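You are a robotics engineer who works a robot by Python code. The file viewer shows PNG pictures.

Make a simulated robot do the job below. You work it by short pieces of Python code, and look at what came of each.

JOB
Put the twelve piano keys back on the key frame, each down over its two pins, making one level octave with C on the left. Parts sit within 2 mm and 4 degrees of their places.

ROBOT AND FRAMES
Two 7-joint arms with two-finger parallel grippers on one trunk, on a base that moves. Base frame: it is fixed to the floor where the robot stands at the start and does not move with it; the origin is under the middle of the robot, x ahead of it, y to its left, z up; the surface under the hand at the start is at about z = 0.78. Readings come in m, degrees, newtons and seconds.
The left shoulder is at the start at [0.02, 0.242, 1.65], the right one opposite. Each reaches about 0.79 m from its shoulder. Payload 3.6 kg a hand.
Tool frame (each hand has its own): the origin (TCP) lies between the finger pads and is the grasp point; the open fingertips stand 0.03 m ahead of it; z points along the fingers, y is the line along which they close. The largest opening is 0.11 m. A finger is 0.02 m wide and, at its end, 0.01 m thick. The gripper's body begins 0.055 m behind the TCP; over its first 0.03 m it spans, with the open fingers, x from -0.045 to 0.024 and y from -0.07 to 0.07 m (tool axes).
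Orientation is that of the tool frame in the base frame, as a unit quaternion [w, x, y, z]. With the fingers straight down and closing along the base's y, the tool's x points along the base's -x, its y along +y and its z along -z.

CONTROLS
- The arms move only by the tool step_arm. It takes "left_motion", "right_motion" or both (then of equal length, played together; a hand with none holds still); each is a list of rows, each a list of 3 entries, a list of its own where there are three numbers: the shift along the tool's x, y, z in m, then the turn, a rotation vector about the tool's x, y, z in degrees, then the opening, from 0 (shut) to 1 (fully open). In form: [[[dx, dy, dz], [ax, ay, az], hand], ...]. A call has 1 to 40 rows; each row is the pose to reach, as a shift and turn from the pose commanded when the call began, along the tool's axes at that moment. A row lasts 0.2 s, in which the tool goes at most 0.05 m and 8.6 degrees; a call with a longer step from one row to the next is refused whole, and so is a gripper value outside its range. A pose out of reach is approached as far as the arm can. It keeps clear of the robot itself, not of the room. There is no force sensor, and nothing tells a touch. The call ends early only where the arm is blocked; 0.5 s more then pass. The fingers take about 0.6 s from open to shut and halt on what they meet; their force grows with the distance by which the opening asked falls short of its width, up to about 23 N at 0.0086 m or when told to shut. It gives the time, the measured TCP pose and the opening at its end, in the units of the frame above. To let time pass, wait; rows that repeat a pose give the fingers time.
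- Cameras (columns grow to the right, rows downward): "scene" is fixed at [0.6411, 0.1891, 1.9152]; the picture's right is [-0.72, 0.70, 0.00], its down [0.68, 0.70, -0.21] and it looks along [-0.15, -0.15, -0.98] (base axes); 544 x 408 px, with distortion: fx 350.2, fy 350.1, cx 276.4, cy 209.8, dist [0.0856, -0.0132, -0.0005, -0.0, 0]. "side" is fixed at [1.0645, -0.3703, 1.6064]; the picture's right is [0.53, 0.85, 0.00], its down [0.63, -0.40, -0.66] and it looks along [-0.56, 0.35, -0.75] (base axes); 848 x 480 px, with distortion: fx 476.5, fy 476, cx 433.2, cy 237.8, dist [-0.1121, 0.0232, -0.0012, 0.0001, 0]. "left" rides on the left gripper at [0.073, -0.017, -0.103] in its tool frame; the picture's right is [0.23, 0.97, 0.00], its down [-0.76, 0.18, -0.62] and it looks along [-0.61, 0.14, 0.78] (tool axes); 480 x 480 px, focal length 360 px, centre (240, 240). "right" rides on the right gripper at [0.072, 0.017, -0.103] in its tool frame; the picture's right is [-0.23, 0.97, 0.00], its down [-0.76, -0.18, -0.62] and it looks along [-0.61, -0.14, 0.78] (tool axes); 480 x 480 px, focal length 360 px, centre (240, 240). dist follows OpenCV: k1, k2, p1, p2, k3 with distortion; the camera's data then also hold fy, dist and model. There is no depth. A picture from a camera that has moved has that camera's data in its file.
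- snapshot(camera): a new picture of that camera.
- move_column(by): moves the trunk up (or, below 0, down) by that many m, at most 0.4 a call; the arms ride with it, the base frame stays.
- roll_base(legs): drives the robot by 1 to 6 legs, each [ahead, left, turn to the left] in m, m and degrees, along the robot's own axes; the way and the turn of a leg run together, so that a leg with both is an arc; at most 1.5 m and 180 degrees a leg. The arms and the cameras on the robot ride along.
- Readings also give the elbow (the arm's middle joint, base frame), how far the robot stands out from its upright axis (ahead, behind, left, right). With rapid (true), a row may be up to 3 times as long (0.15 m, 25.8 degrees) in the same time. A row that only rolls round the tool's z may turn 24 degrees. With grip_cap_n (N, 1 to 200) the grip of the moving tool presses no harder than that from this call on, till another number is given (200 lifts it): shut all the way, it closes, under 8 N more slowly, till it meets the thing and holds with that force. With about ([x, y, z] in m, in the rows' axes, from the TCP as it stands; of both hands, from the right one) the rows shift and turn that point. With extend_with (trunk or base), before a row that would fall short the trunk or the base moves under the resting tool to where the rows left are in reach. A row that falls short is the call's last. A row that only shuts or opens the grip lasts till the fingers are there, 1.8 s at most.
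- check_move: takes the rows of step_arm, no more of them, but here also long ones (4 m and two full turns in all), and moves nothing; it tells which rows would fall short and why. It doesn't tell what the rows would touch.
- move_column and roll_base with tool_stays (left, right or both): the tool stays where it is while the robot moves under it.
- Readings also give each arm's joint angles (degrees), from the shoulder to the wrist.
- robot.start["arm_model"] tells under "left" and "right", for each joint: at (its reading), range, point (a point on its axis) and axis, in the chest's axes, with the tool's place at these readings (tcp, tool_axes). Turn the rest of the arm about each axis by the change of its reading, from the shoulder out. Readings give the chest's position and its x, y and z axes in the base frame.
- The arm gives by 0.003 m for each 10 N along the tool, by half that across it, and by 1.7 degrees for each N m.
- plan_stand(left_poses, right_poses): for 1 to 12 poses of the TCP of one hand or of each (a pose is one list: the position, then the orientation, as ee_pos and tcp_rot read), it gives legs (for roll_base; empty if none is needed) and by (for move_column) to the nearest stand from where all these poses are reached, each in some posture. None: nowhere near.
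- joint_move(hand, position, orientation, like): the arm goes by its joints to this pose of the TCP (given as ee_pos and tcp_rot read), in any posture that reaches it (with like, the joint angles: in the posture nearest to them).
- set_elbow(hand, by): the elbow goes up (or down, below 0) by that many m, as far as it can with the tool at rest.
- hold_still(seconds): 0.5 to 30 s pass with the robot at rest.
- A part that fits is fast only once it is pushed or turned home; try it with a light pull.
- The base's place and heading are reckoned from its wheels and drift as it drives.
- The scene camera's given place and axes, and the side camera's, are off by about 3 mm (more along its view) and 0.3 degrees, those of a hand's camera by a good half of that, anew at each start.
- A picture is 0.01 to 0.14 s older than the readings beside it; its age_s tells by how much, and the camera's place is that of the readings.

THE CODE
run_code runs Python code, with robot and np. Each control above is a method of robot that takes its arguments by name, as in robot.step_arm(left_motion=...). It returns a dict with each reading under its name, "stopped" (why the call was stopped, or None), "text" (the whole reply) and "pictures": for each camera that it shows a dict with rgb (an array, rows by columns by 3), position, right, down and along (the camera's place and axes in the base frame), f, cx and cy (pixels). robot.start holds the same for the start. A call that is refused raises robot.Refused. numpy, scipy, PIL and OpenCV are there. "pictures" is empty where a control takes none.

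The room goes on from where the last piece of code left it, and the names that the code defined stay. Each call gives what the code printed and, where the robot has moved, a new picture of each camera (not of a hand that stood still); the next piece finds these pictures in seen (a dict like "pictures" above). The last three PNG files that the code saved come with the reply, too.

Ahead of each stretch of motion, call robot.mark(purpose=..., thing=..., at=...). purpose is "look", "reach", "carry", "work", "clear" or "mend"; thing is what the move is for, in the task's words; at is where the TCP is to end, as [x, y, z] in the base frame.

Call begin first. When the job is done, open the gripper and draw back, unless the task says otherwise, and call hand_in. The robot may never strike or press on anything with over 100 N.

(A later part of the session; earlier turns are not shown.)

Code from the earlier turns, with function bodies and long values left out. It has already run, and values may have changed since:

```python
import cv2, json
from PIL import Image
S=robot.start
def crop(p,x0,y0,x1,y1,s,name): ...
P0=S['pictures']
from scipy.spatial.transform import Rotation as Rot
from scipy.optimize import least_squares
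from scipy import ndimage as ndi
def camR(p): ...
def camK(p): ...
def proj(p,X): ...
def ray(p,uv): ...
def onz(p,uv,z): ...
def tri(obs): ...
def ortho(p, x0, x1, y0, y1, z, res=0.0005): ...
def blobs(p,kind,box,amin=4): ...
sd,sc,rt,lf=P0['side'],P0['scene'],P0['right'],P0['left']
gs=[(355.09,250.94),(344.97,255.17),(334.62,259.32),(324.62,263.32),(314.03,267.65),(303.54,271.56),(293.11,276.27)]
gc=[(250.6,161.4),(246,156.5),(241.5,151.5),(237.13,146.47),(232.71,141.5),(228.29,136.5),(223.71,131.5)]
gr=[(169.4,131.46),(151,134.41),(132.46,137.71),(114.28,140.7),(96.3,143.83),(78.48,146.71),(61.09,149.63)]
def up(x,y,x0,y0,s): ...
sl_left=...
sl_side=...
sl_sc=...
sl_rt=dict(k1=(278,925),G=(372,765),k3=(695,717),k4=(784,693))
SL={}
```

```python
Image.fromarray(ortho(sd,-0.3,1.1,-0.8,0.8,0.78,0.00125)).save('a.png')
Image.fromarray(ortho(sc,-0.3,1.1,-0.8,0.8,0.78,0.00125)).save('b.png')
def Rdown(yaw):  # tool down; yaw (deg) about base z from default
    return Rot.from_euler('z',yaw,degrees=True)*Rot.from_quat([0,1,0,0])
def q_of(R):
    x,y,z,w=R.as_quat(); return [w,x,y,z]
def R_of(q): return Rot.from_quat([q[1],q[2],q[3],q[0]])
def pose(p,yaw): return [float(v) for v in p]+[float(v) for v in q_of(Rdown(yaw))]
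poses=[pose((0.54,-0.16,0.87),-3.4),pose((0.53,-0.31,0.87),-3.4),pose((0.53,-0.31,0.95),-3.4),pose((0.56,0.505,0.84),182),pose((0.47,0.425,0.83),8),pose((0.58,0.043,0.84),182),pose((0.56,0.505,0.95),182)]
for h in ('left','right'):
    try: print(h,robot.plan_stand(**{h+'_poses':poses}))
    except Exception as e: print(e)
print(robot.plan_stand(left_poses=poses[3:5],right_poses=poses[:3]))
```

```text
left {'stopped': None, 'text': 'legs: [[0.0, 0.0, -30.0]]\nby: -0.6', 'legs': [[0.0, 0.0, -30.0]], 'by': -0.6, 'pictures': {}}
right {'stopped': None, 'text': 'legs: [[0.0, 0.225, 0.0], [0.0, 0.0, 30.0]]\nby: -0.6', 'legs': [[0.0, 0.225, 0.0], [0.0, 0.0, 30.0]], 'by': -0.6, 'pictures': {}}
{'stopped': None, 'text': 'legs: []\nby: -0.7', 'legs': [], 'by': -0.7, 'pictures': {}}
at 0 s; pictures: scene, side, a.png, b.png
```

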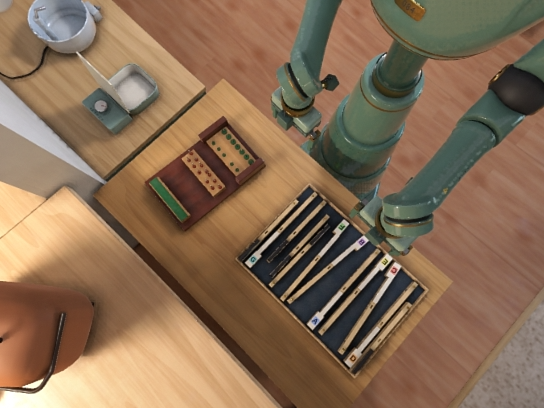

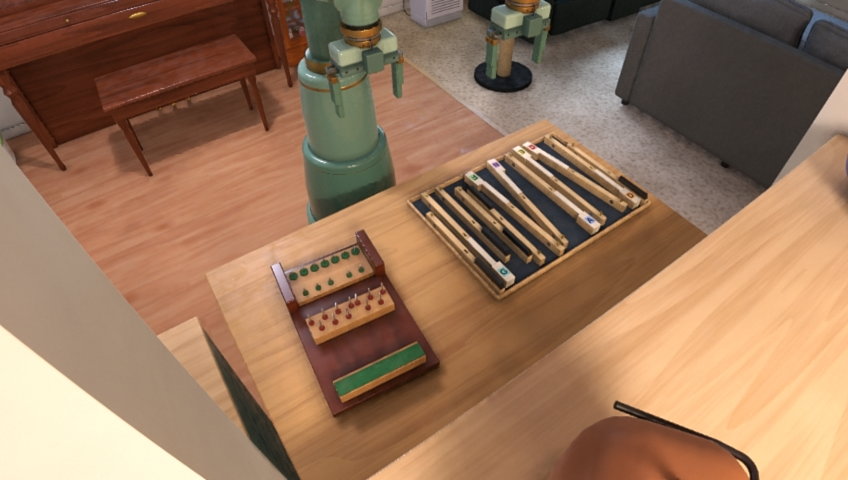

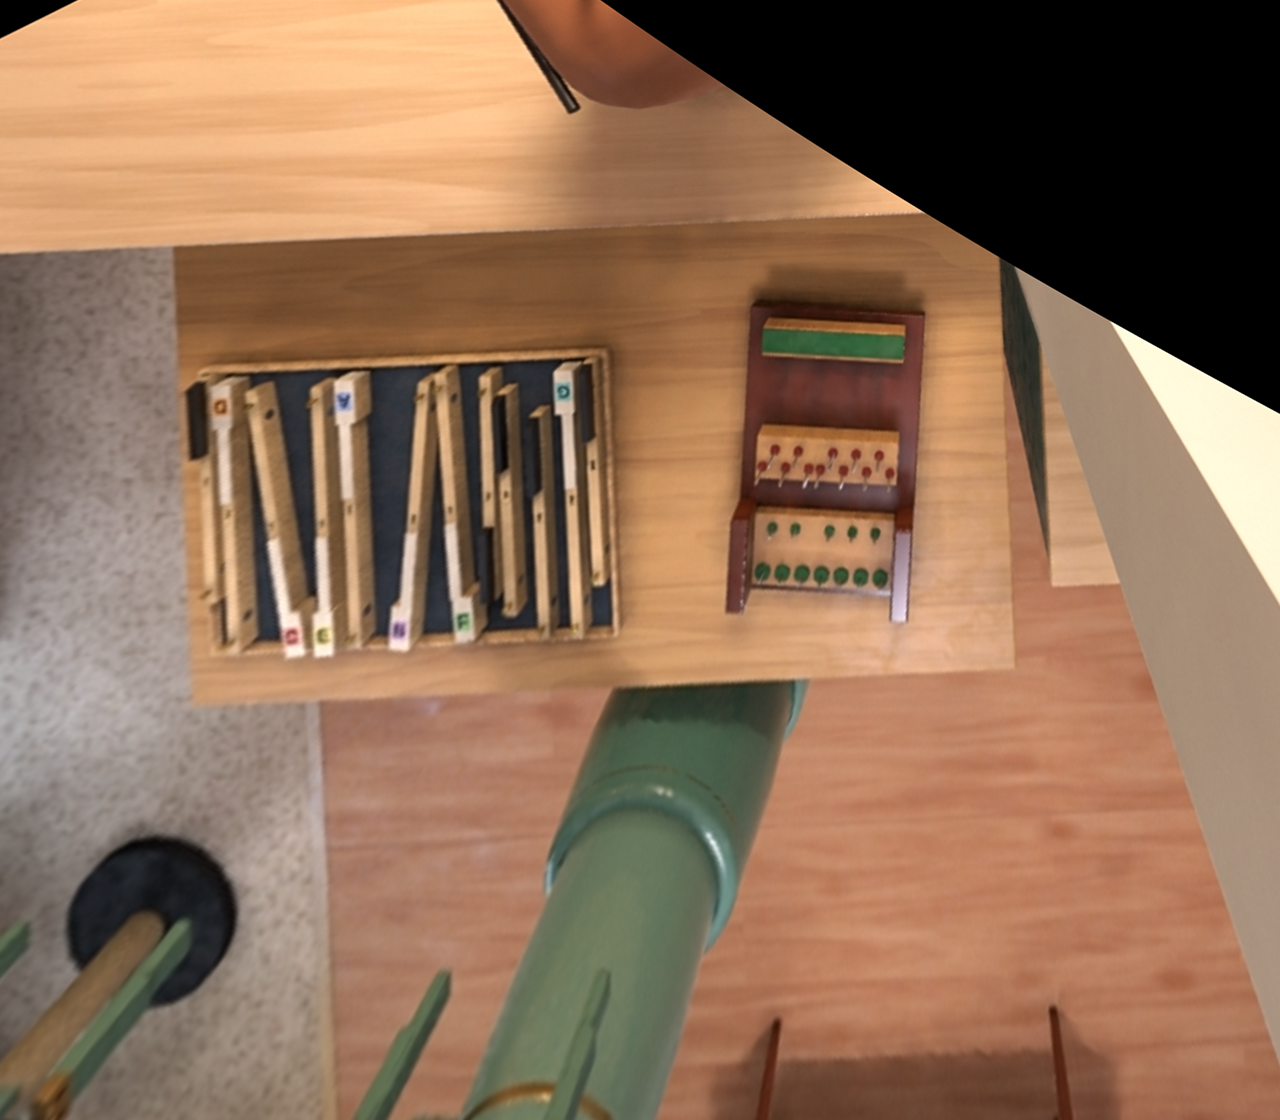

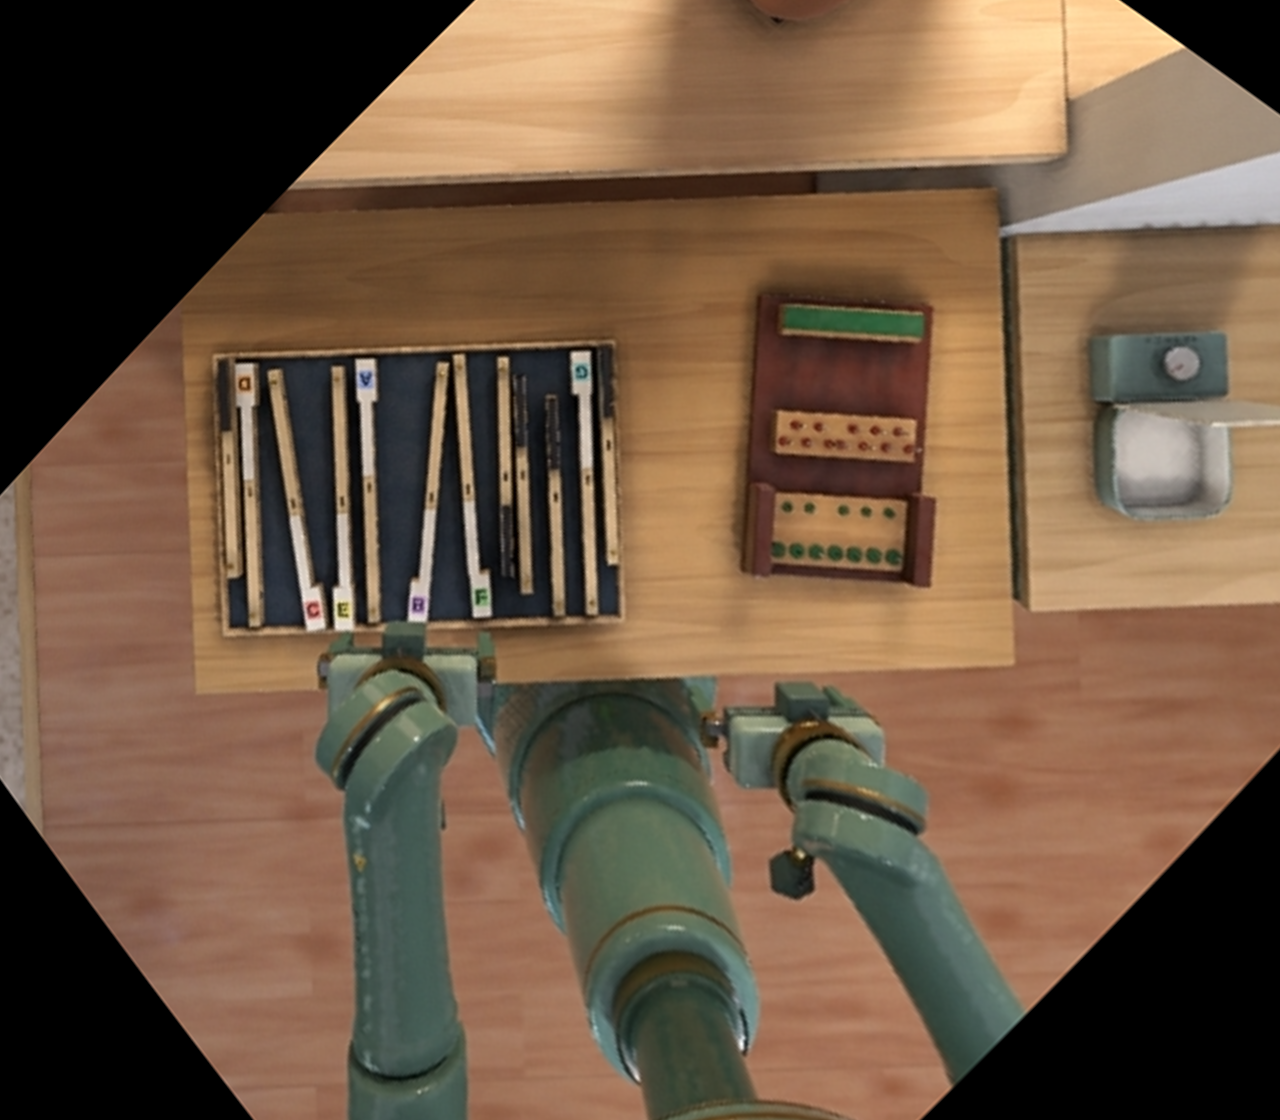

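```python
AM=S['arm_model']
def fk(h,q,full=False):
    m=AM[h]; R=np.eye(3); t=np.zeros(3); pts=[];axs=[]
    for i in range(7):
        a=np.array(m['axis'][i]);a=a/np.linalg.norm(a); p=np.array(m['point'][i])
        pts.append(R@p+t); axs.append(R@a)
        Ri=Rot.from_rotvec(a*np.radians(q[i]-m['at'][i])).as_matrix()
        t=t+R@(p-Ri@p); R=R@Ri
    P=R@np.array(m['tcp'])+t; Rt=R@np.array(m['tool_axes']).T
    return (P,Rt,np.array(pts),np.array(axs)) if full else (P,Rt)
def ik(h,P,Rt,q0,w=None,it=60,qref=None):
    lo,hi=np.array(AM[h]['range']).T; q=np.array(q0,float); mid=(lo+hi)/2; half=(hi-lo)/2
    for k in range(it):
        p,R,pts,axs=fk(h,q,True)
        e=np.r_[P-p,0.3*Rot.from_matrix(Rt@R.T).as_rotvec()]
        J=np.r_[np.cross(axs,p-pts).T,0.3*axs.T]
        Ji=J.T@np.linalg.inv(J@J.T+1e-5*np.eye(6))
        u=(q-mid)/half; g=-0.15*u**7 if k<it-8 else np.zeros(7)
        dq=Ji@e+(np.eye(7)-Ji@J)@g
        n=np.abs(dq).max()
        if n>0.3:dq*=0.3/n
        q=np.clip(q+np.degrees(dq),lo,hi)
    return q,np.linalg.norm(e)
def chestT(bx,by,hd,z): return Rot.from_euler('z',hd,degrees=True).as_matrix(),np.array([bx,by,z])
def ikw(h,st,P,R,q0,**k):
    Rc,pc=chestT(*st); q,e=ik(h,Rc.T@(np.array(P)-pc),Rc.T@R.as_matrix(),q0,**k)
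    el=Rc@fk(h,q,True)[2][3]+pc
    return q,e,el
tests=dict(Bf=((0.575,-0.318,0.87),-3.4),Bf2=((0.575,-0.318,0.93),-3.4),Cf=((0.585,-0.167,0.87),-3.4),Ct=((0.505,0.43,0.83),8),Dt=((0.448,0.478,0.83),-178),k5=((0.57,0.507,0.84),-178),k5h=((0.57,0.507,0.92),-178),At=((0.453,0.333,0.83),-178),k1=((0.585,0.045,0.84),-178),Gt=((0.464,0.067,0.83),-178),k4=((0.46,0.168,0.84),1))
for st in [(0.05,-0.05,-40,1.2),(0.05,-0.05,-40,1.25),(0.06,-0.08,-30,1.22),(0.05,-0.02,-50,1.25)]:
    print(st)
    for n,(P,y) in tests.items():
        q0=np.array([40,20,0,60,34,-112,30 if abs(y)<90 else -140.])
        q,e,el=ikw('left',st,P,Rdown(y),q0)
        print('  ',n,np.round(q),round(e,4),np.round(el,2))
```

```text
(0.05, -0.05, -40, 1.2)
   Bf [  56.   -7.  -12.   41.   47. -120.   91.] 0.0 [ 0.4  -0.09  1.05]
   Bf2 [  58.  -10.   -5.   48.   51. -137.   99.] 0.0 [ 0.4  -0.1   1.06]
   Cf [  37.  -17.   23.   84.   30. -147.   74.] 0.0 [ 0.33 -0.07  0.98]
   Ct [ -36.   30.   67.   93.   90. -125.   41.] 0.0 [0.23 0.35 0.99]
   Dt [ -40.   25.   76.   92.   89. -125. -156.] 0.0 [0.19 0.35 0.99]
   k5 [ -32.   49.   66.   61.   85. -113. -164.] 0.0 [0.31 0.37 1.04]
   k5h [ -36.   51.   76.   69.   97. -132. -151.] 0.0 [0.31 0.38 1.06]
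   At [ -43.   20.   59.  117.   92. -127. -127.] 0.0 [0.17 0.34 0.98]
   k1 [  29.  -13.   50.  106.   28. -149. -135.] 0.0 [ 0.32 -0.02  0.94]
   Gt [  10.  -23.   46.  130.   42. -158. -128.] 0.0111 [ 0.21 -0.    0.91]
   k4 [  37.  -22.   86.  132.   11. -138.   -7.] 0.0 [ 0.3  -0.07  0.96]
(0.05, -0.05, -40, 1.25)
   Bf [  58.   -8.  -13.   27.   39. -103.   82.] 0.0 [ 0.4  -0.09  1.11]
   Bf2 [  56.   -7.  -11.   42.   48. -123.   92.] 0.0 [ 0.4  -0.09  1.1 ]
   Cf [  31.   -5.   10.   78.   43. -138.   81.] 0.0 [ 0.35 -0.02  1.  ]
   Ct [ -27.   26.   67.   86.   77. -120.   30.] 0.0 [0.24 0.32 1.01]
   Dt [ -41.   25.   69.   85.   82. -110. -164.] 0.0 [0.19 0.35 1.04]
   k5 [ -32.   50.   56.   52.   84.  -98. -172.] 0.0 [0.32 0.37 1.09]
   k5h [ -33.   49.   70.   65.   88. -121. -159.] 0.0 [0.31 0.37 1.09]
   At [ -39.   17.   55.  111.   80. -118. -137.] 0.0 [0.16 0.32 1.01]
   k1 [  11.    5.   28.   99.   57. -145. -109.] 0.0 [0.31 0.1  0.95]
   Gt [ -16.   13.   15.  123.   72. -140.  -89.] 0.0 [0.23 0.22 0.95]
   k4 [ -26.   13.   33.  125.   77. -137.   74.] 0.0 [0.19 0.26 0.97]
(0.06, -0.08, -30, 1.22)
   Bf [  63.  -14.  -25.   23.   48. -104.   82.] 0.0 [ 0.4  -0.1   1.11]
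   Bf2 [  62.  -11.  -27.   38.   62. -123.   95.] 0.0 [ 0.4  -0.08  1.1 ]
   Cf [  35.   -9.    2.   76.   48. -144.   84.] 0.0 [ 0.35 -0.02  0.98]
   Ct [ -24.   37.   54.   85.   84. -122.   36.] 0.0 [0.23 0.34 1.  ]
   Dt [ -36.   35.   62.   85.   86. -116. -160.] 0.0 [0.18 0.36 1.02]
   k5 [ -17.   59.   39.   49.   87. -101. -171.] 0.0 [0.32 0.37 1.08]
   k5h [ -20.   60.   53.   60.   93. -122. -158.] 0.0 [0.31 0.38 1.09]
   At [ -37.   30.   47.  111.   87. -121. -131.] 0.0 [0.16 0.34 1.  ]
   k1 [  23.   -7.   32.   98.   41. -149. -123.] 0.0 [0.31 0.03 0.94]
   Gt [   3.  -17.   31.  123.   49. -156. -121.] 0.0 [0.19 0.03 0.92]
   k4 [  21.  -22.   65.  125.   28. -146.   14.] 0.0 [ 0.26 -0.02  0.95]
(0.05, -0.02, -50, 1.25)
   Bf [  50.   -3.   -2.   43.   37. -114.   87.] 0.0 [ 0.4  -0.09  1.07]
   Bf2 [  51.   -6.    5.   53.   39. -131.   94.] 0.0 [ 0.39 -0.1   1.08]
   Cf [  29.   -8.   24.   85.   35. -140.   76.] 0.0 [ 0.34 -0.04  0.99]
   Ct [ -33.   17.   78.   91.   77. -121.   29.] 0.0 [0.24 0.31 1.  ]
   Dt [ -44.   13.   80.   89.   82. -112. -166.] 0.0 [0.19 0.34 1.03]
   k5 [ -40.   38.   74.   60.   81. -104. -171.] 0.0 [0.32 0.37 1.07]
   k5h [ -40.   38.   86.   71.   88. -127. -158.] 0.0 [0.32 0.37 1.07]
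   At [ -42.    5.   65.  114.   79. -118. -140.] 0.0 [0.16 0.31 1.01]
   k1 [   9.    0.   42.  106.   53. -148. -112.] 0.0 [0.31 0.08 0.95]
   Gt [ -25.   16.   19.  127.   72. -133.  -84.] 0.0 [0.25 0.26 0.97]
   k4 [ -37.   11.   38.  129.   76. -128.   76.] 0.0 [0.2  0.29 0.99]
at 0 s; pictures: none, as the robot has not moved
```

```python
def draw(p,pts,box,s,name,col=(255,0,0),im=None):
    x0,y0,x1,y1=box
    c=cv2.resize(p['rgb'][y0:y1,x0:x1],None,fx=s,fy=s,interpolation=cv2.INTER_CUBIC) if im is None else im
    for u in proj(p,np.array(pts).reshape(-1,3)):
        if np.all(np.abs(u)<5000): cv2.circle(c,(int(round((u[0]-x0+.5)*s-.5)),int(round((u[1]-y0+.5)*s-.5))),2,col,-1)
    Image.fromarray(c).save(name); return c
th=np.linspace(0,2*np.pi,60)
circ=lambda r,z:np.c_[r*np.cos(th),r*np.sin(th),z+0*th]
c=draw(sc,circ(0.27,0.15),(250,0,544,260),4,'a.png'); draw(sc,circ(0.12,0.78),(250,0,544,260),4,'a.png',(0,0,255),c)
c=draw(sd,circ(0.27,0.15),(250,0,560,300),4,'b.png'); draw(sd,circ(0.12,0.78),(250,0,560,300),4,'b.png',(0,0,255),c)
```

```text
at 0 s; pictures: a.png, b.png
```

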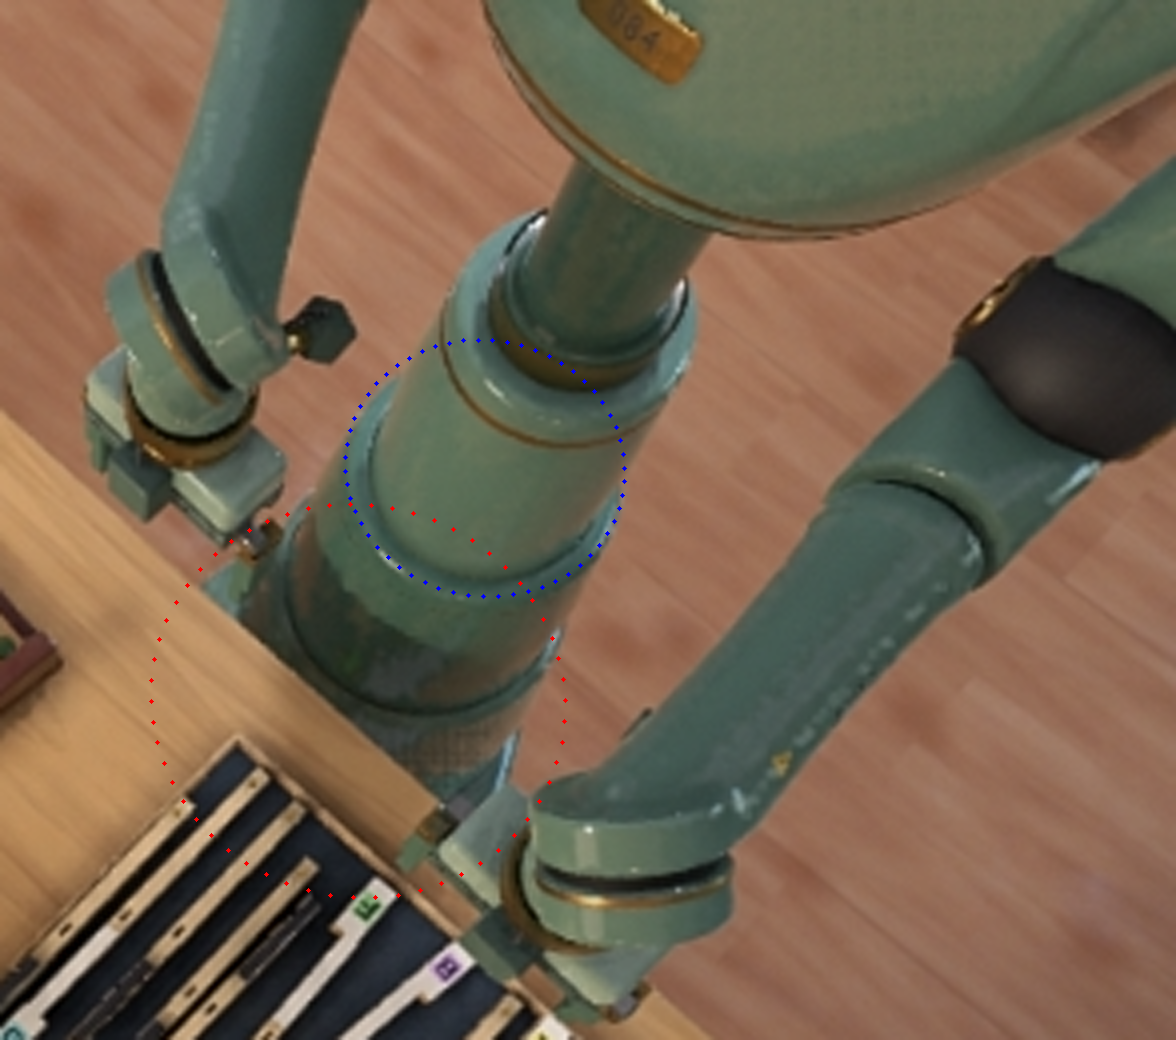

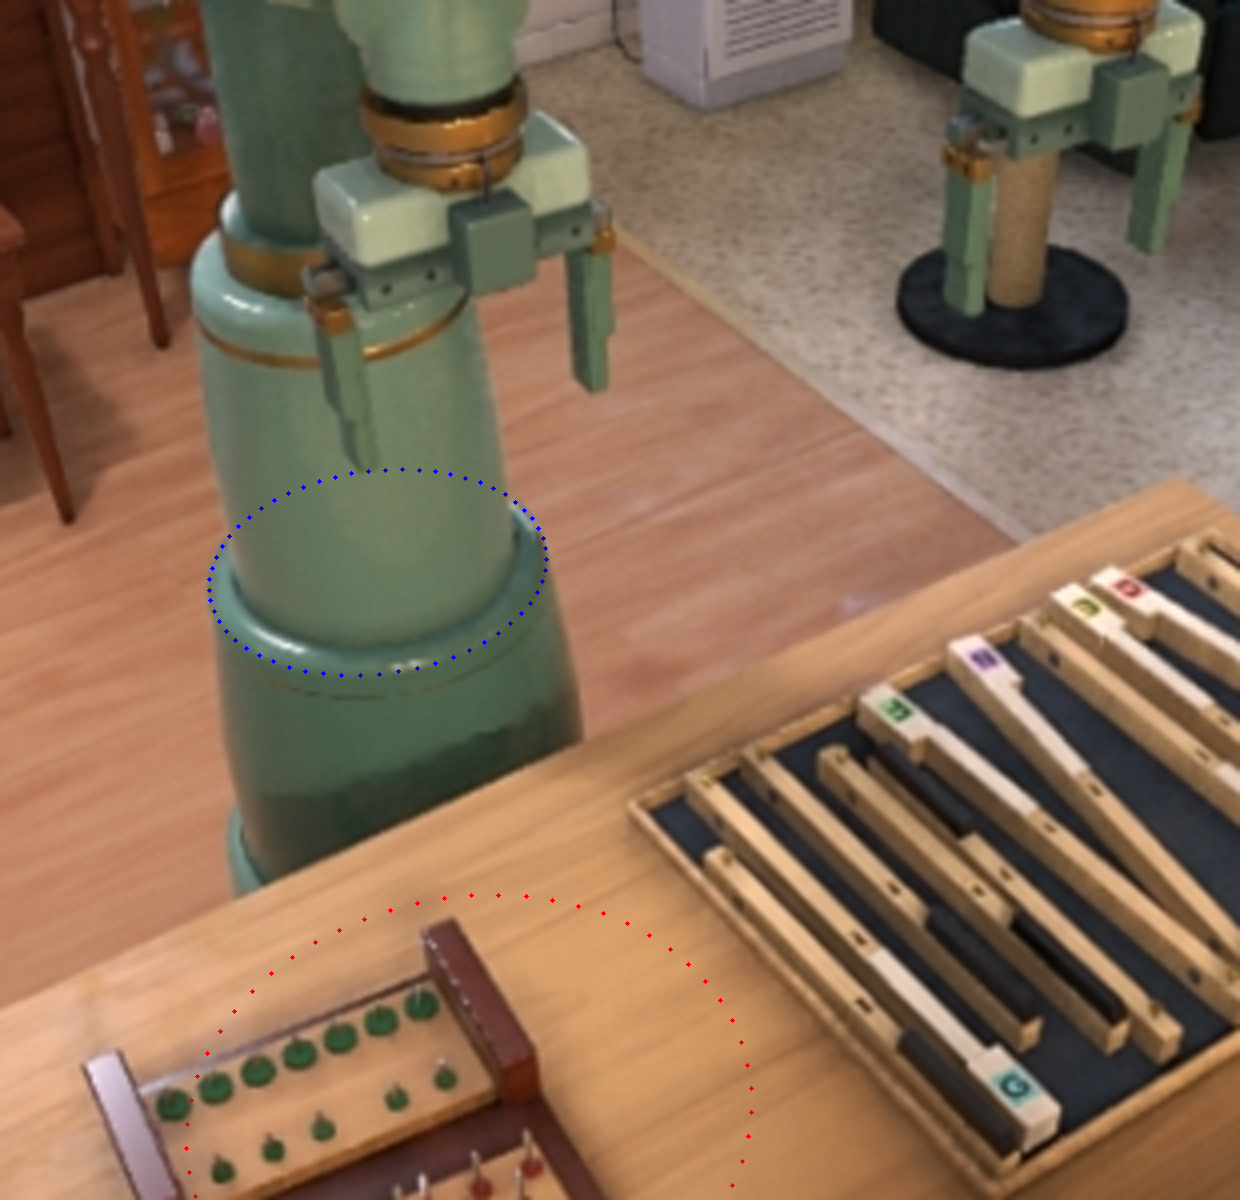

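```python
LOG=[]
def show(r):
    print('stopped',r['stopped'],'t',r.get('time_s'))
    for h in('left','right'):
        if h+'_ee_pos' in r:
            R=R_of(r[h+'_tcp_rot']); e=(R*Rdown(0).inv()).as_euler('ZYX',degrees=True)
            print(h,r[h+'_ee_pos'],np.round(e,2),'w',r[h+'_width'],'q',r[h+'_joint angles'],'el',r[h+'_elbow'])
    print('base',r.get('robot x, y, heading'),'chest',r.get('chest position'))
robot.mark(purpose='reach',thing='piano keys and key frame (take a stand that reaches both)',at=[0.474,-0.15,0.94])
r=robot.roll_base(legs=[[0.035,-0.04,-45]]); show(r); LOG.append(r); print(r['text'])
```

```text
stopped stopped in leg 1: the robot was blocked (the scanner: something stands in the base's way); the commanded pose is now the measured one t 6.4
left [0.4806, -0.0658, 1.1382] [-36.25   0.11  -0.04] w 0.1102 q [10.1, -2.0, 4.2, 81.9, 34.1, -112.4, 32.9] el [0.2357, 0.0911, 1.3469]
right [0.2591, -0.2857, 1.1311] [-36.25   0.     0.  ] w 0.11 q [9.1, -4.5, -29.9, 80.3, 36.3, -110.2, 65.8] el [-0.0286, -0.2564, 1.3476]
base [0.0151, -0.0381, -36.3] chest [0.0154, -0.037, 1.6495]
time_s: 6.4
left_ee_pos: [0.4806, -0.0658, 1.1382]
left_tcp_rot: [-0.001, 0.311, 0.95, 0.0]
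left_width: 0.1102
left_joint angles: [10.1, -2.0, 4.2, 81.9, 34.1, -112.4, 32.9]
left_elbow: [0.2357, 0.0911, 1.3469]
right_ee_pos: [0.2591, -0.2857, 1.1311]
right_tcp_rot: [0.0, 0.311, 0.95, 0.0]
right_width: 0.11
right_joint angles: [9.1, -4.5, -29.9, 80.3, 36.3, -110.2, 65.8]
right_elbow: [-0.0286, -0.2564, 1.3476]
trunk travel left (down, up): [-0.763, 0.0]
robot x, y, heading: [0.0151, -0.0381, -36.3]
stands out: [0.449, 0.306, 0.321, 0.299]
chest position: [0.0154, -0.037, 1.6495]
chest axes: [[0.8071, -0.5905, 0.0008], [0.5905, 0.8071, -0.0001], [-0.0006, 0.0005, 1.0]]
stopped in leg 1: the robot was blocked (the scanner: something stands in the base's way); the commanded pose is now the measured one
at 6 s; pictures: scene, right, left, side
```

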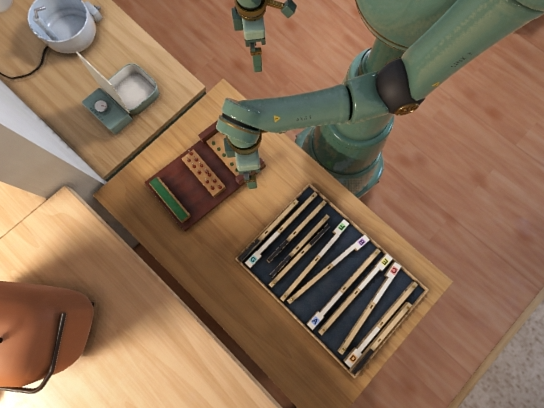

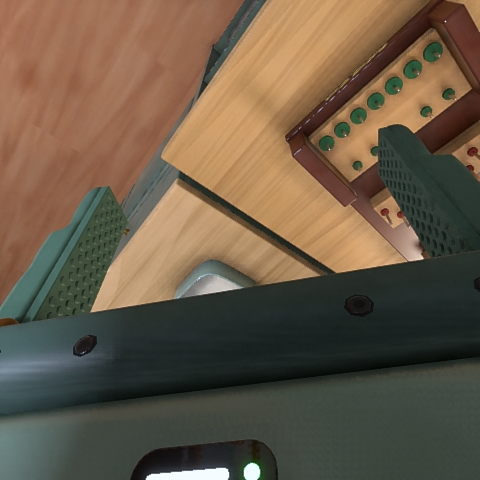

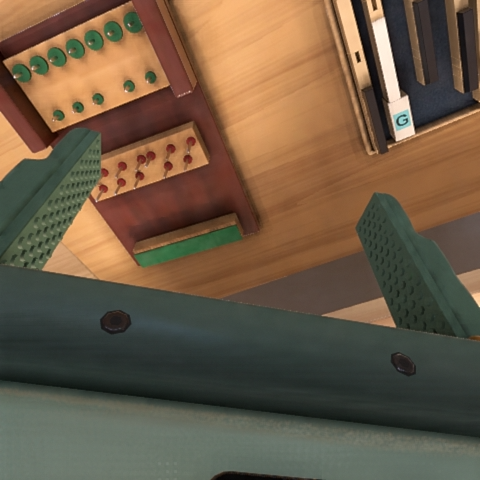

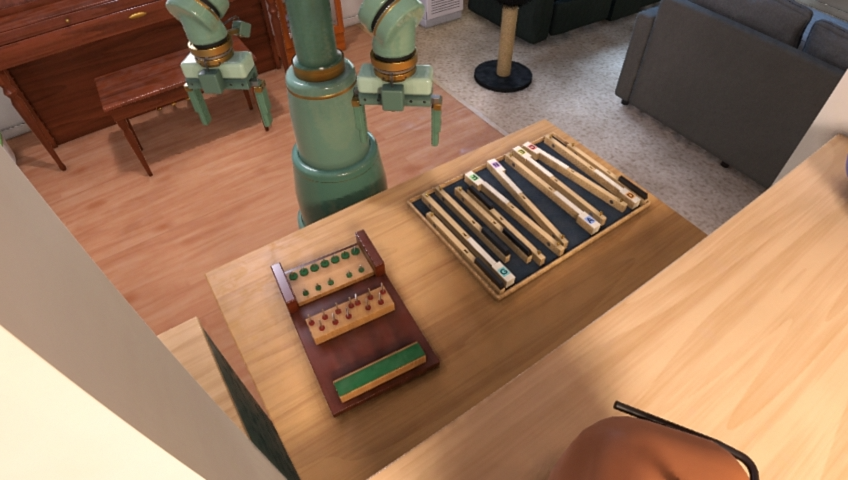

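```python
P1=dict(seen)
crop(P1['left'],0,0,270,280,5,'a.png')
crop(P1['right'],120,0,480,260,4,'b.png')
crop(P1['scene'],260,40,420,220,6,'c.png')
tests=dict(Bf=((0.575,-0.318,0.87),-3.4),Bf2=((0.575,-0.318,0.92),-3.4),Cf=((0.585,-0.167,0.87),-3.4),Asf=((0.513,-0.30,0.88),-183.4),Ct=((0.505,0.43,0.83),8),Dt=((0.515,0.480,0.83),2),k5=((0.57,0.507,0.84),2),k5h=((0.57,0.507,0.92),2),At=((0.52,0.333,0.83),2),k1=((0.585,0.045,0.84),2),Gt=((0.53,0.067,0.83),2),Gth=((0.53,0.067,0.93),2),k4=((0.46,0.168,0.84),-179))
for st in [(0.016,-0.09,-36.3,1.2),(0.016,-0.09,-36.3,1.15),(-0.01,-0.03,-55,1.2)]:
    print(st)
    for n,(P,y) in tests.items():
        q0=np.array([20,20,30,60,50,-112,30 if abs(y)<90 else -100.])
        q,e,el=ikw('left',st,P,Rdown(y),q0)
        print('  ',n,np.round(q),round(e,4),np.round(el,2))
```

```text
(0.016, -0.09, -36.3, 1.2)
   Bf [  60.   -6.  -11.   34.   44. -115.   83.] 0.0 [ 0.38 -0.11  1.07]
   Bf2 [  61.   -7.   -8.   42.   51. -129.   90.] 0.0 [ 0.38 -0.11  1.07]
   Cf [  40.  -12.   23.   77.   32. -144.   70.] 0.0 [ 0.32 -0.08  0.98]
   Asf [  47.    2.  -28.   66.   75. -138.  -69.] 0.0 [ 0.37 -0.06  1.01]
   Ct [ -27.   41.   62.   77.   85. -122.   33.] 0.0 [0.24 0.32 1.  ]
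   Dt [ -20.   46.   67.   61.   76. -119.   13.] 0.0 [0.27 0.32 1.01]
   k5 [   0.   62.   57.   27.   61. -104.   -5.] 0.0 [0.36 0.32 1.08]
   k5h [  -9.   63.   65.   43.   76. -125.   11.] 0.0 [0.34 0.33 1.08]
   At [ -30.   41.   49.   93.   91. -121.   47.] 0.0 [0.23 0.33 1.  ]
   k1 [  36.   -9.   53.   96.   19. -140.   34.] 0.0 [ 0.32 -0.04  0.96]
   Gt [  31.  -15.   57.  108.   20. -142.   28.] 0.0 [ 0.28 -0.05  0.94]
   Gth [  58.  -21.   72.  117.  -14. -136.    2.] 0.0 [ 0.33 -0.13  1.05]
   k4 [ -36.   45.   30.  122.   93. -119.  -98.] 0.0 [0.23 0.34 1.02]
(0.016, -0.09, -36.3, 1.15)
   Bf [  61.   -7.   -8.   42.   51. -129.   90.] 0.0 [ 0.38 -0.11  1.02]
   Bf2 [  64.  -11.    1.   46.   50. -142.   95.] 0.0 [ 0.37 -0.12  1.04]
   Cf [  49.  -21.   36.   81.   17. -147.   60.] 0.0 [ 0.31 -0.12  0.97]
   Asf [  47.  -20.    7.   70.   46. -156.  -80.] 0.0 [ 0.3  -0.13  0.97]
   Ct [ -37.   46.   65.   83.   97. -126.   41.] 0.0 [0.23 0.35 0.98]
   Dt [ -30.   49.   69.   68.   90. -126.   23.] 0.0 [0.26 0.35 0.99]
   k5 [  -6.   62.   63.   39.   69. -118.    6.] 0.0 [0.35 0.32 1.03]
   k5h [ -18.   67.   68.   47.   89. -133.   20.] 0.0 [0.34 0.35 1.06]
   At [ -38.   47.   54.   97.  102. -124.   54.] 0.0 [0.23 0.35 0.99]
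   k1 [  50.  -14.   64.  100.   -1. -137.   19.] 0.0 [ 0.34 -0.09  0.96]
   Gt [  46.  -20.   68.  113.    0. -138.   12.] 0.0 [ 0.31 -0.11  0.95]
   Gth [  69.  -22.   74.  119.  -26. -134.   -4.] 0.0 [ 0.35 -0.15  1.05]
   k4 [ -41.   51.   37.  127.  104. -123.  -90.] 0.0 [0.24 0.36 1.  ]
(-0.01, -0.03, -55, 1.2)
   Bf [  54.    2.   15.   47.   32. -124.   83.] 0.0 [ 0.37 -0.12  1.04]
   Bf2 [  58.   -3.   24.   53.   28. -135.   84.] 0.0 [ 0.36 -0.14  1.06]
   Cf [  44.   -9.   47.   84.   15. -139.   57.] 0.0 [ 0.31 -0.11  0.99]
   Asf [  42.   -7.   16.   72.   41. -146.  -84.] 0.0 [ 0.31 -0.11  0.99]
   Ct [ -38.   26.   84.   83.   86. -126.   33.] 0.0 [0.24 0.32 0.99]
   Dt [ -35.   33.   92.   68.   77. -123.   14.] 0.0 [0.28 0.32 1.  ]
   k5 [ -31.   49.   96.   42.   64. -113.    1.] 0.0 [0.35 0.32 1.04]
   k5h [ -37.   50.  101.   53.   78. -133.   16.] 0.0 [0.34 0.33 1.06]
   At [ -40.   25.   71.   98.   91. -126.   48.] 0.0 [0.23 0.32 0.99]
   k1 [  40.   -3.   73.  102.   11. -137.   26.] 0.0 [ 0.33 -0.07  0.96]
   Gt [  37.  -10.   79.  114.   12. -138.   19.] 0.0 [ 0.29 -0.08  0.95]
   Gth [  65.   -9.   86.  122.  -22. -129.   -7.] 0.0 [ 0.35 -0.15  1.07]
   k4 [ -45.   25.   49.  127.   93. -127.  -96.] 0.0 [0.22 0.33 0.99]
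at 6 s; pictures: a.png, b.png, c.png
```

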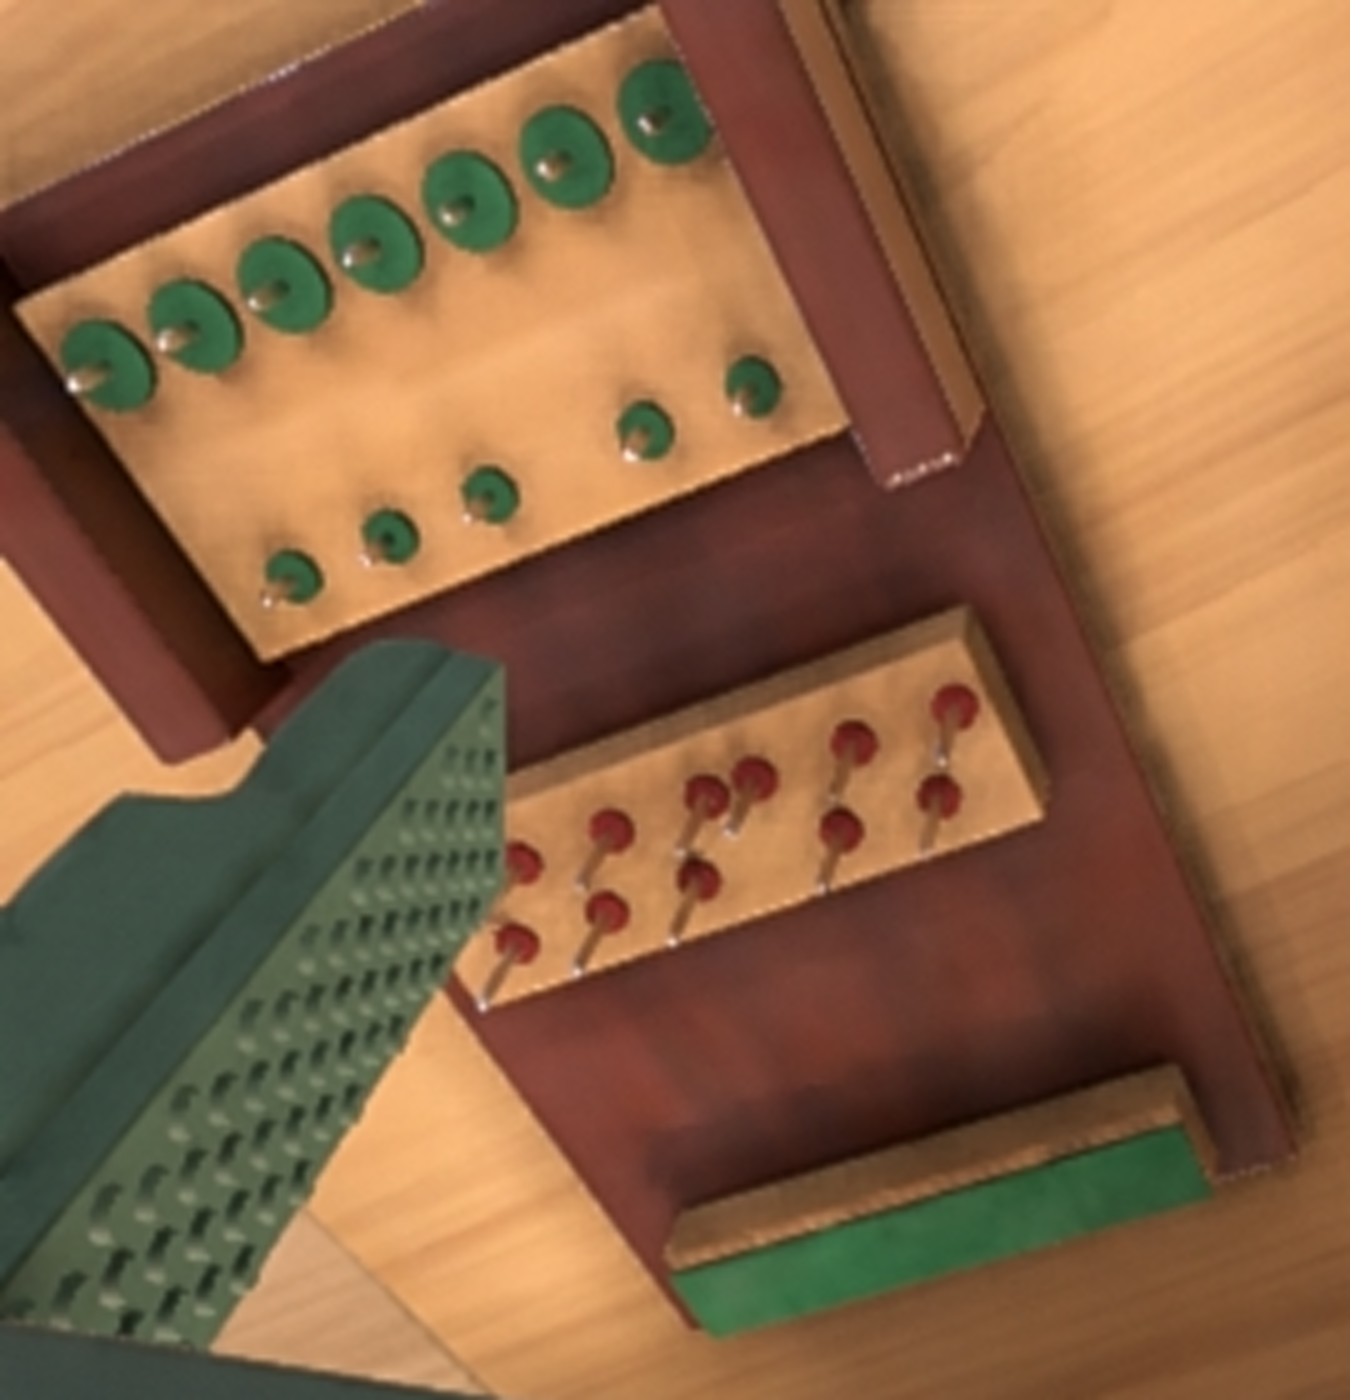

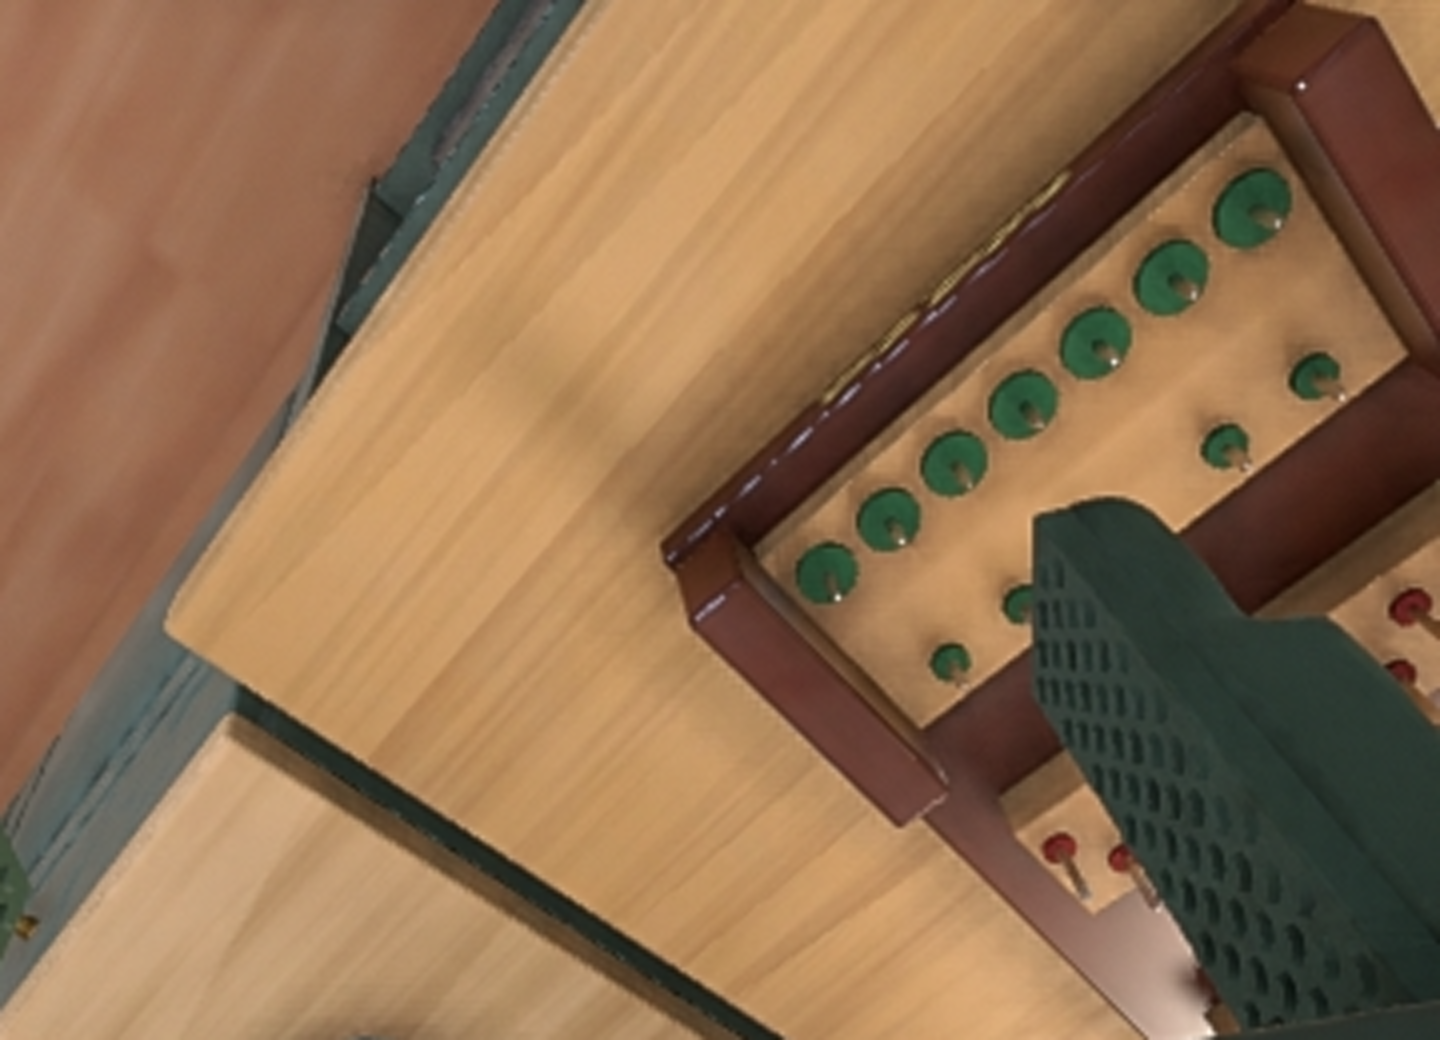

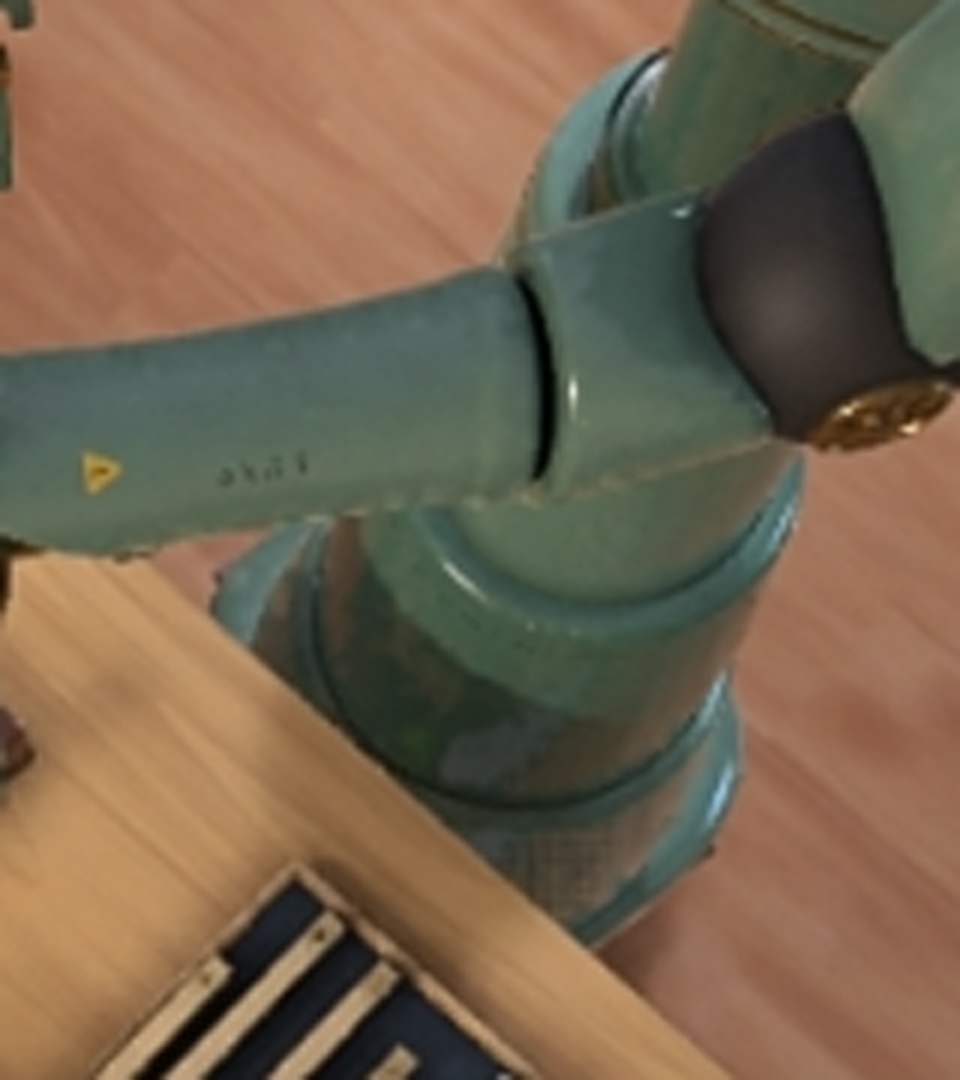

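```python
NAMES=['C','C#','D','D#','E','F','F#','G','G#','A','A#','B']
WH=['C','D','E','F','G','A','B']
PW=0.0235; PS=PW*7/12
def stem_y(n): return (5.5-NAMES.index(n))*PS
def head_y(n): return (3-WH.index(n))*PW if n in WH else stem_y(n)
# frame coords: origin = white balance row centre at washer top, x to rear, y to left
GEO=dict(xfw=-0.133,xfb=-0.080,xbb=0.020,zf=-0.010)
def washers(G=None):
    G=G or GEO; W={}
    for n in NAMES:
        w=n in WH
        W['b'+n]=(np.array([0 if w else G['xbb'],stem_y(n),0]),0.005)
        W['f'+n]=(np.array([G['xfw'] if w else G['xfb'],head_y(n),G['zf']]),0.010 if w else 0.0062)
    return W
def T2(x,y,z,yaw): return (Rot.from_euler('z',yaw,degrees=True).as_matrix(),np.array([x,y,z]))
def ap(T,X): return np.asarray(X)@T[0].T+T[1]
def samp(im,uv):
    uv=np.asarray(uv,np.float32); sh=uv.shape[:-1]
    o=cv2.remap(im,uv[...,0].reshape(-1,sh[-1]),uv[...,1].reshape(-1,sh[-1]),cv2.INTER_CUBIC,borderMode=cv2.BORDER_REPLICATE)
    return o.reshape(sh+o.shape[2:])
def fitwasher(p,C,r,kind,it=3):
    im=p['rgb'].astype(np.float32)
    ch=im[...,0] if kind=='f' else im[...,1]
    C=np.array(C,float); a=np.linspace(0,2*np.pi,48,endpoint=False); dirs=np.c_[np.cos(a),np.sin(a),0*a]
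    for k in range(it):
        rs=np.linspace(0.55*r,1.45*r,61)
        uv=proj(p,C+dirs[:,None,:]*rs[None,:,None])
        ok=(uv[...,0].min(1)>0)&(uv[...,0].max(1)<ch.shape[1]-1)&(uv[...,1].min(1)>0)&(uv[...,1].max(1)<ch.shape[0]-1)
        v=ndi.gaussian_filter1d(samp(ch,uv),2.5,axis=1,order=1)
        j=v.argmax(1); m=v.max(1); ok&=(j>0)&(j<60)&(m>0.4*np.percentile(m,70))
        if ok.sum()<20: return None
        pts=dirs[ok,:2]*rs[j[ok],None]
        f=lambda x:(np.linalg.norm(pts-x[:2],axis=1)-x[2])*1000
        s=least_squares(f,[0,0,r],loss='cauchy',f_scale=0.25,x_scale=1e-3)
        C[:2]+=s.x[:2]
    return proj(p,C),s.x[2],int((np.abs(s.fun)<0.4).sum())
TF=T2(0.5442,-0.2396,0.8245,-3.4)
views=dict(sd=sd,r0=rt,r1=P1['right'],l1=P1['left'],sc=sc)
for n,p in views.items():
    pts=[ap(TF,w[0]) for w in washers().values()]
    u=proj(p,np.array(pts)); 
    print(n,np.round(u[[0,1,22,23]],1).tolist())
print(blobs(P1['left'],'g',(0,0,170,130),20)); print(blobs(P1['right'],'g',(300,30,470,180),20))
```

```text
sd [[382.8, 292.0], [355.3, 251.3], [311.3, 322.9], [293.3, 276.1]]
r0 [[199.5, 223.8], [169.9, 131.1], [98.1, 238.1], [60.4, 149.7]]
r1 [[493.6, 135.9], [430.9, 50.6], [382.3, 212.1], [323.7, 142.4]]
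l1 [[188.2, 138.7], [130.1, 18.7], [82.4, 176.0], [17.8, 68.8]]
sc [[220.6, 185.9], [251.4, 160.5], [191.5, 152.4], [224.4, 130.2]]
[(np.float64(132.15), np.float64(22.09), 271), (np.float64(112.57), np.float64(31.09), 275), (np.float64(93.49), np.float64(39.86), 271), (np.float64(74.61), np.float64(48.32), 259), (np.float64(56.68), np.float64(56.39), 237), (np.float64(39.0), np.float64(64.4), 222), (np.float64(21.67), np.float64(72.34), 218), (np.float64(150.62), np.float64(76.28), 65), (np.float64(129.18), np.float64(85.0), 60), (np.float64(98.02), np.float64(98.11), 63), (np.float64(78.0), np.float64(106.6), 60), (np.float64(58.75), np.float64(114.39), 59), (np.float64(80.6), np.float64(128.7), 20)]
[(np.float64(432.27), np.float64(51.5), 262), (np.float64(412.08), np.float64(68.74), 238), (np.float64(393.13), np.float64(85.0), 222), (np.float64(447.52), np.float64(93.24), 75), (np.float64(375.12), np.float64(100.43), 201), (np.float64(425.33), np.float64(110.77), 69), (np.float64(358.02), np.float64(115.15), 181), (np.float64(341.65), np.float64(129.12), 171), (np.float64(413.37), np.float64(158.58), 3268), (np.float64(326.01), np.float64(142.57), 165), (np.float64(356.82), np.float64(164.53), 45)]
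at 6 s; pictures: none, as the robot has not moved
```

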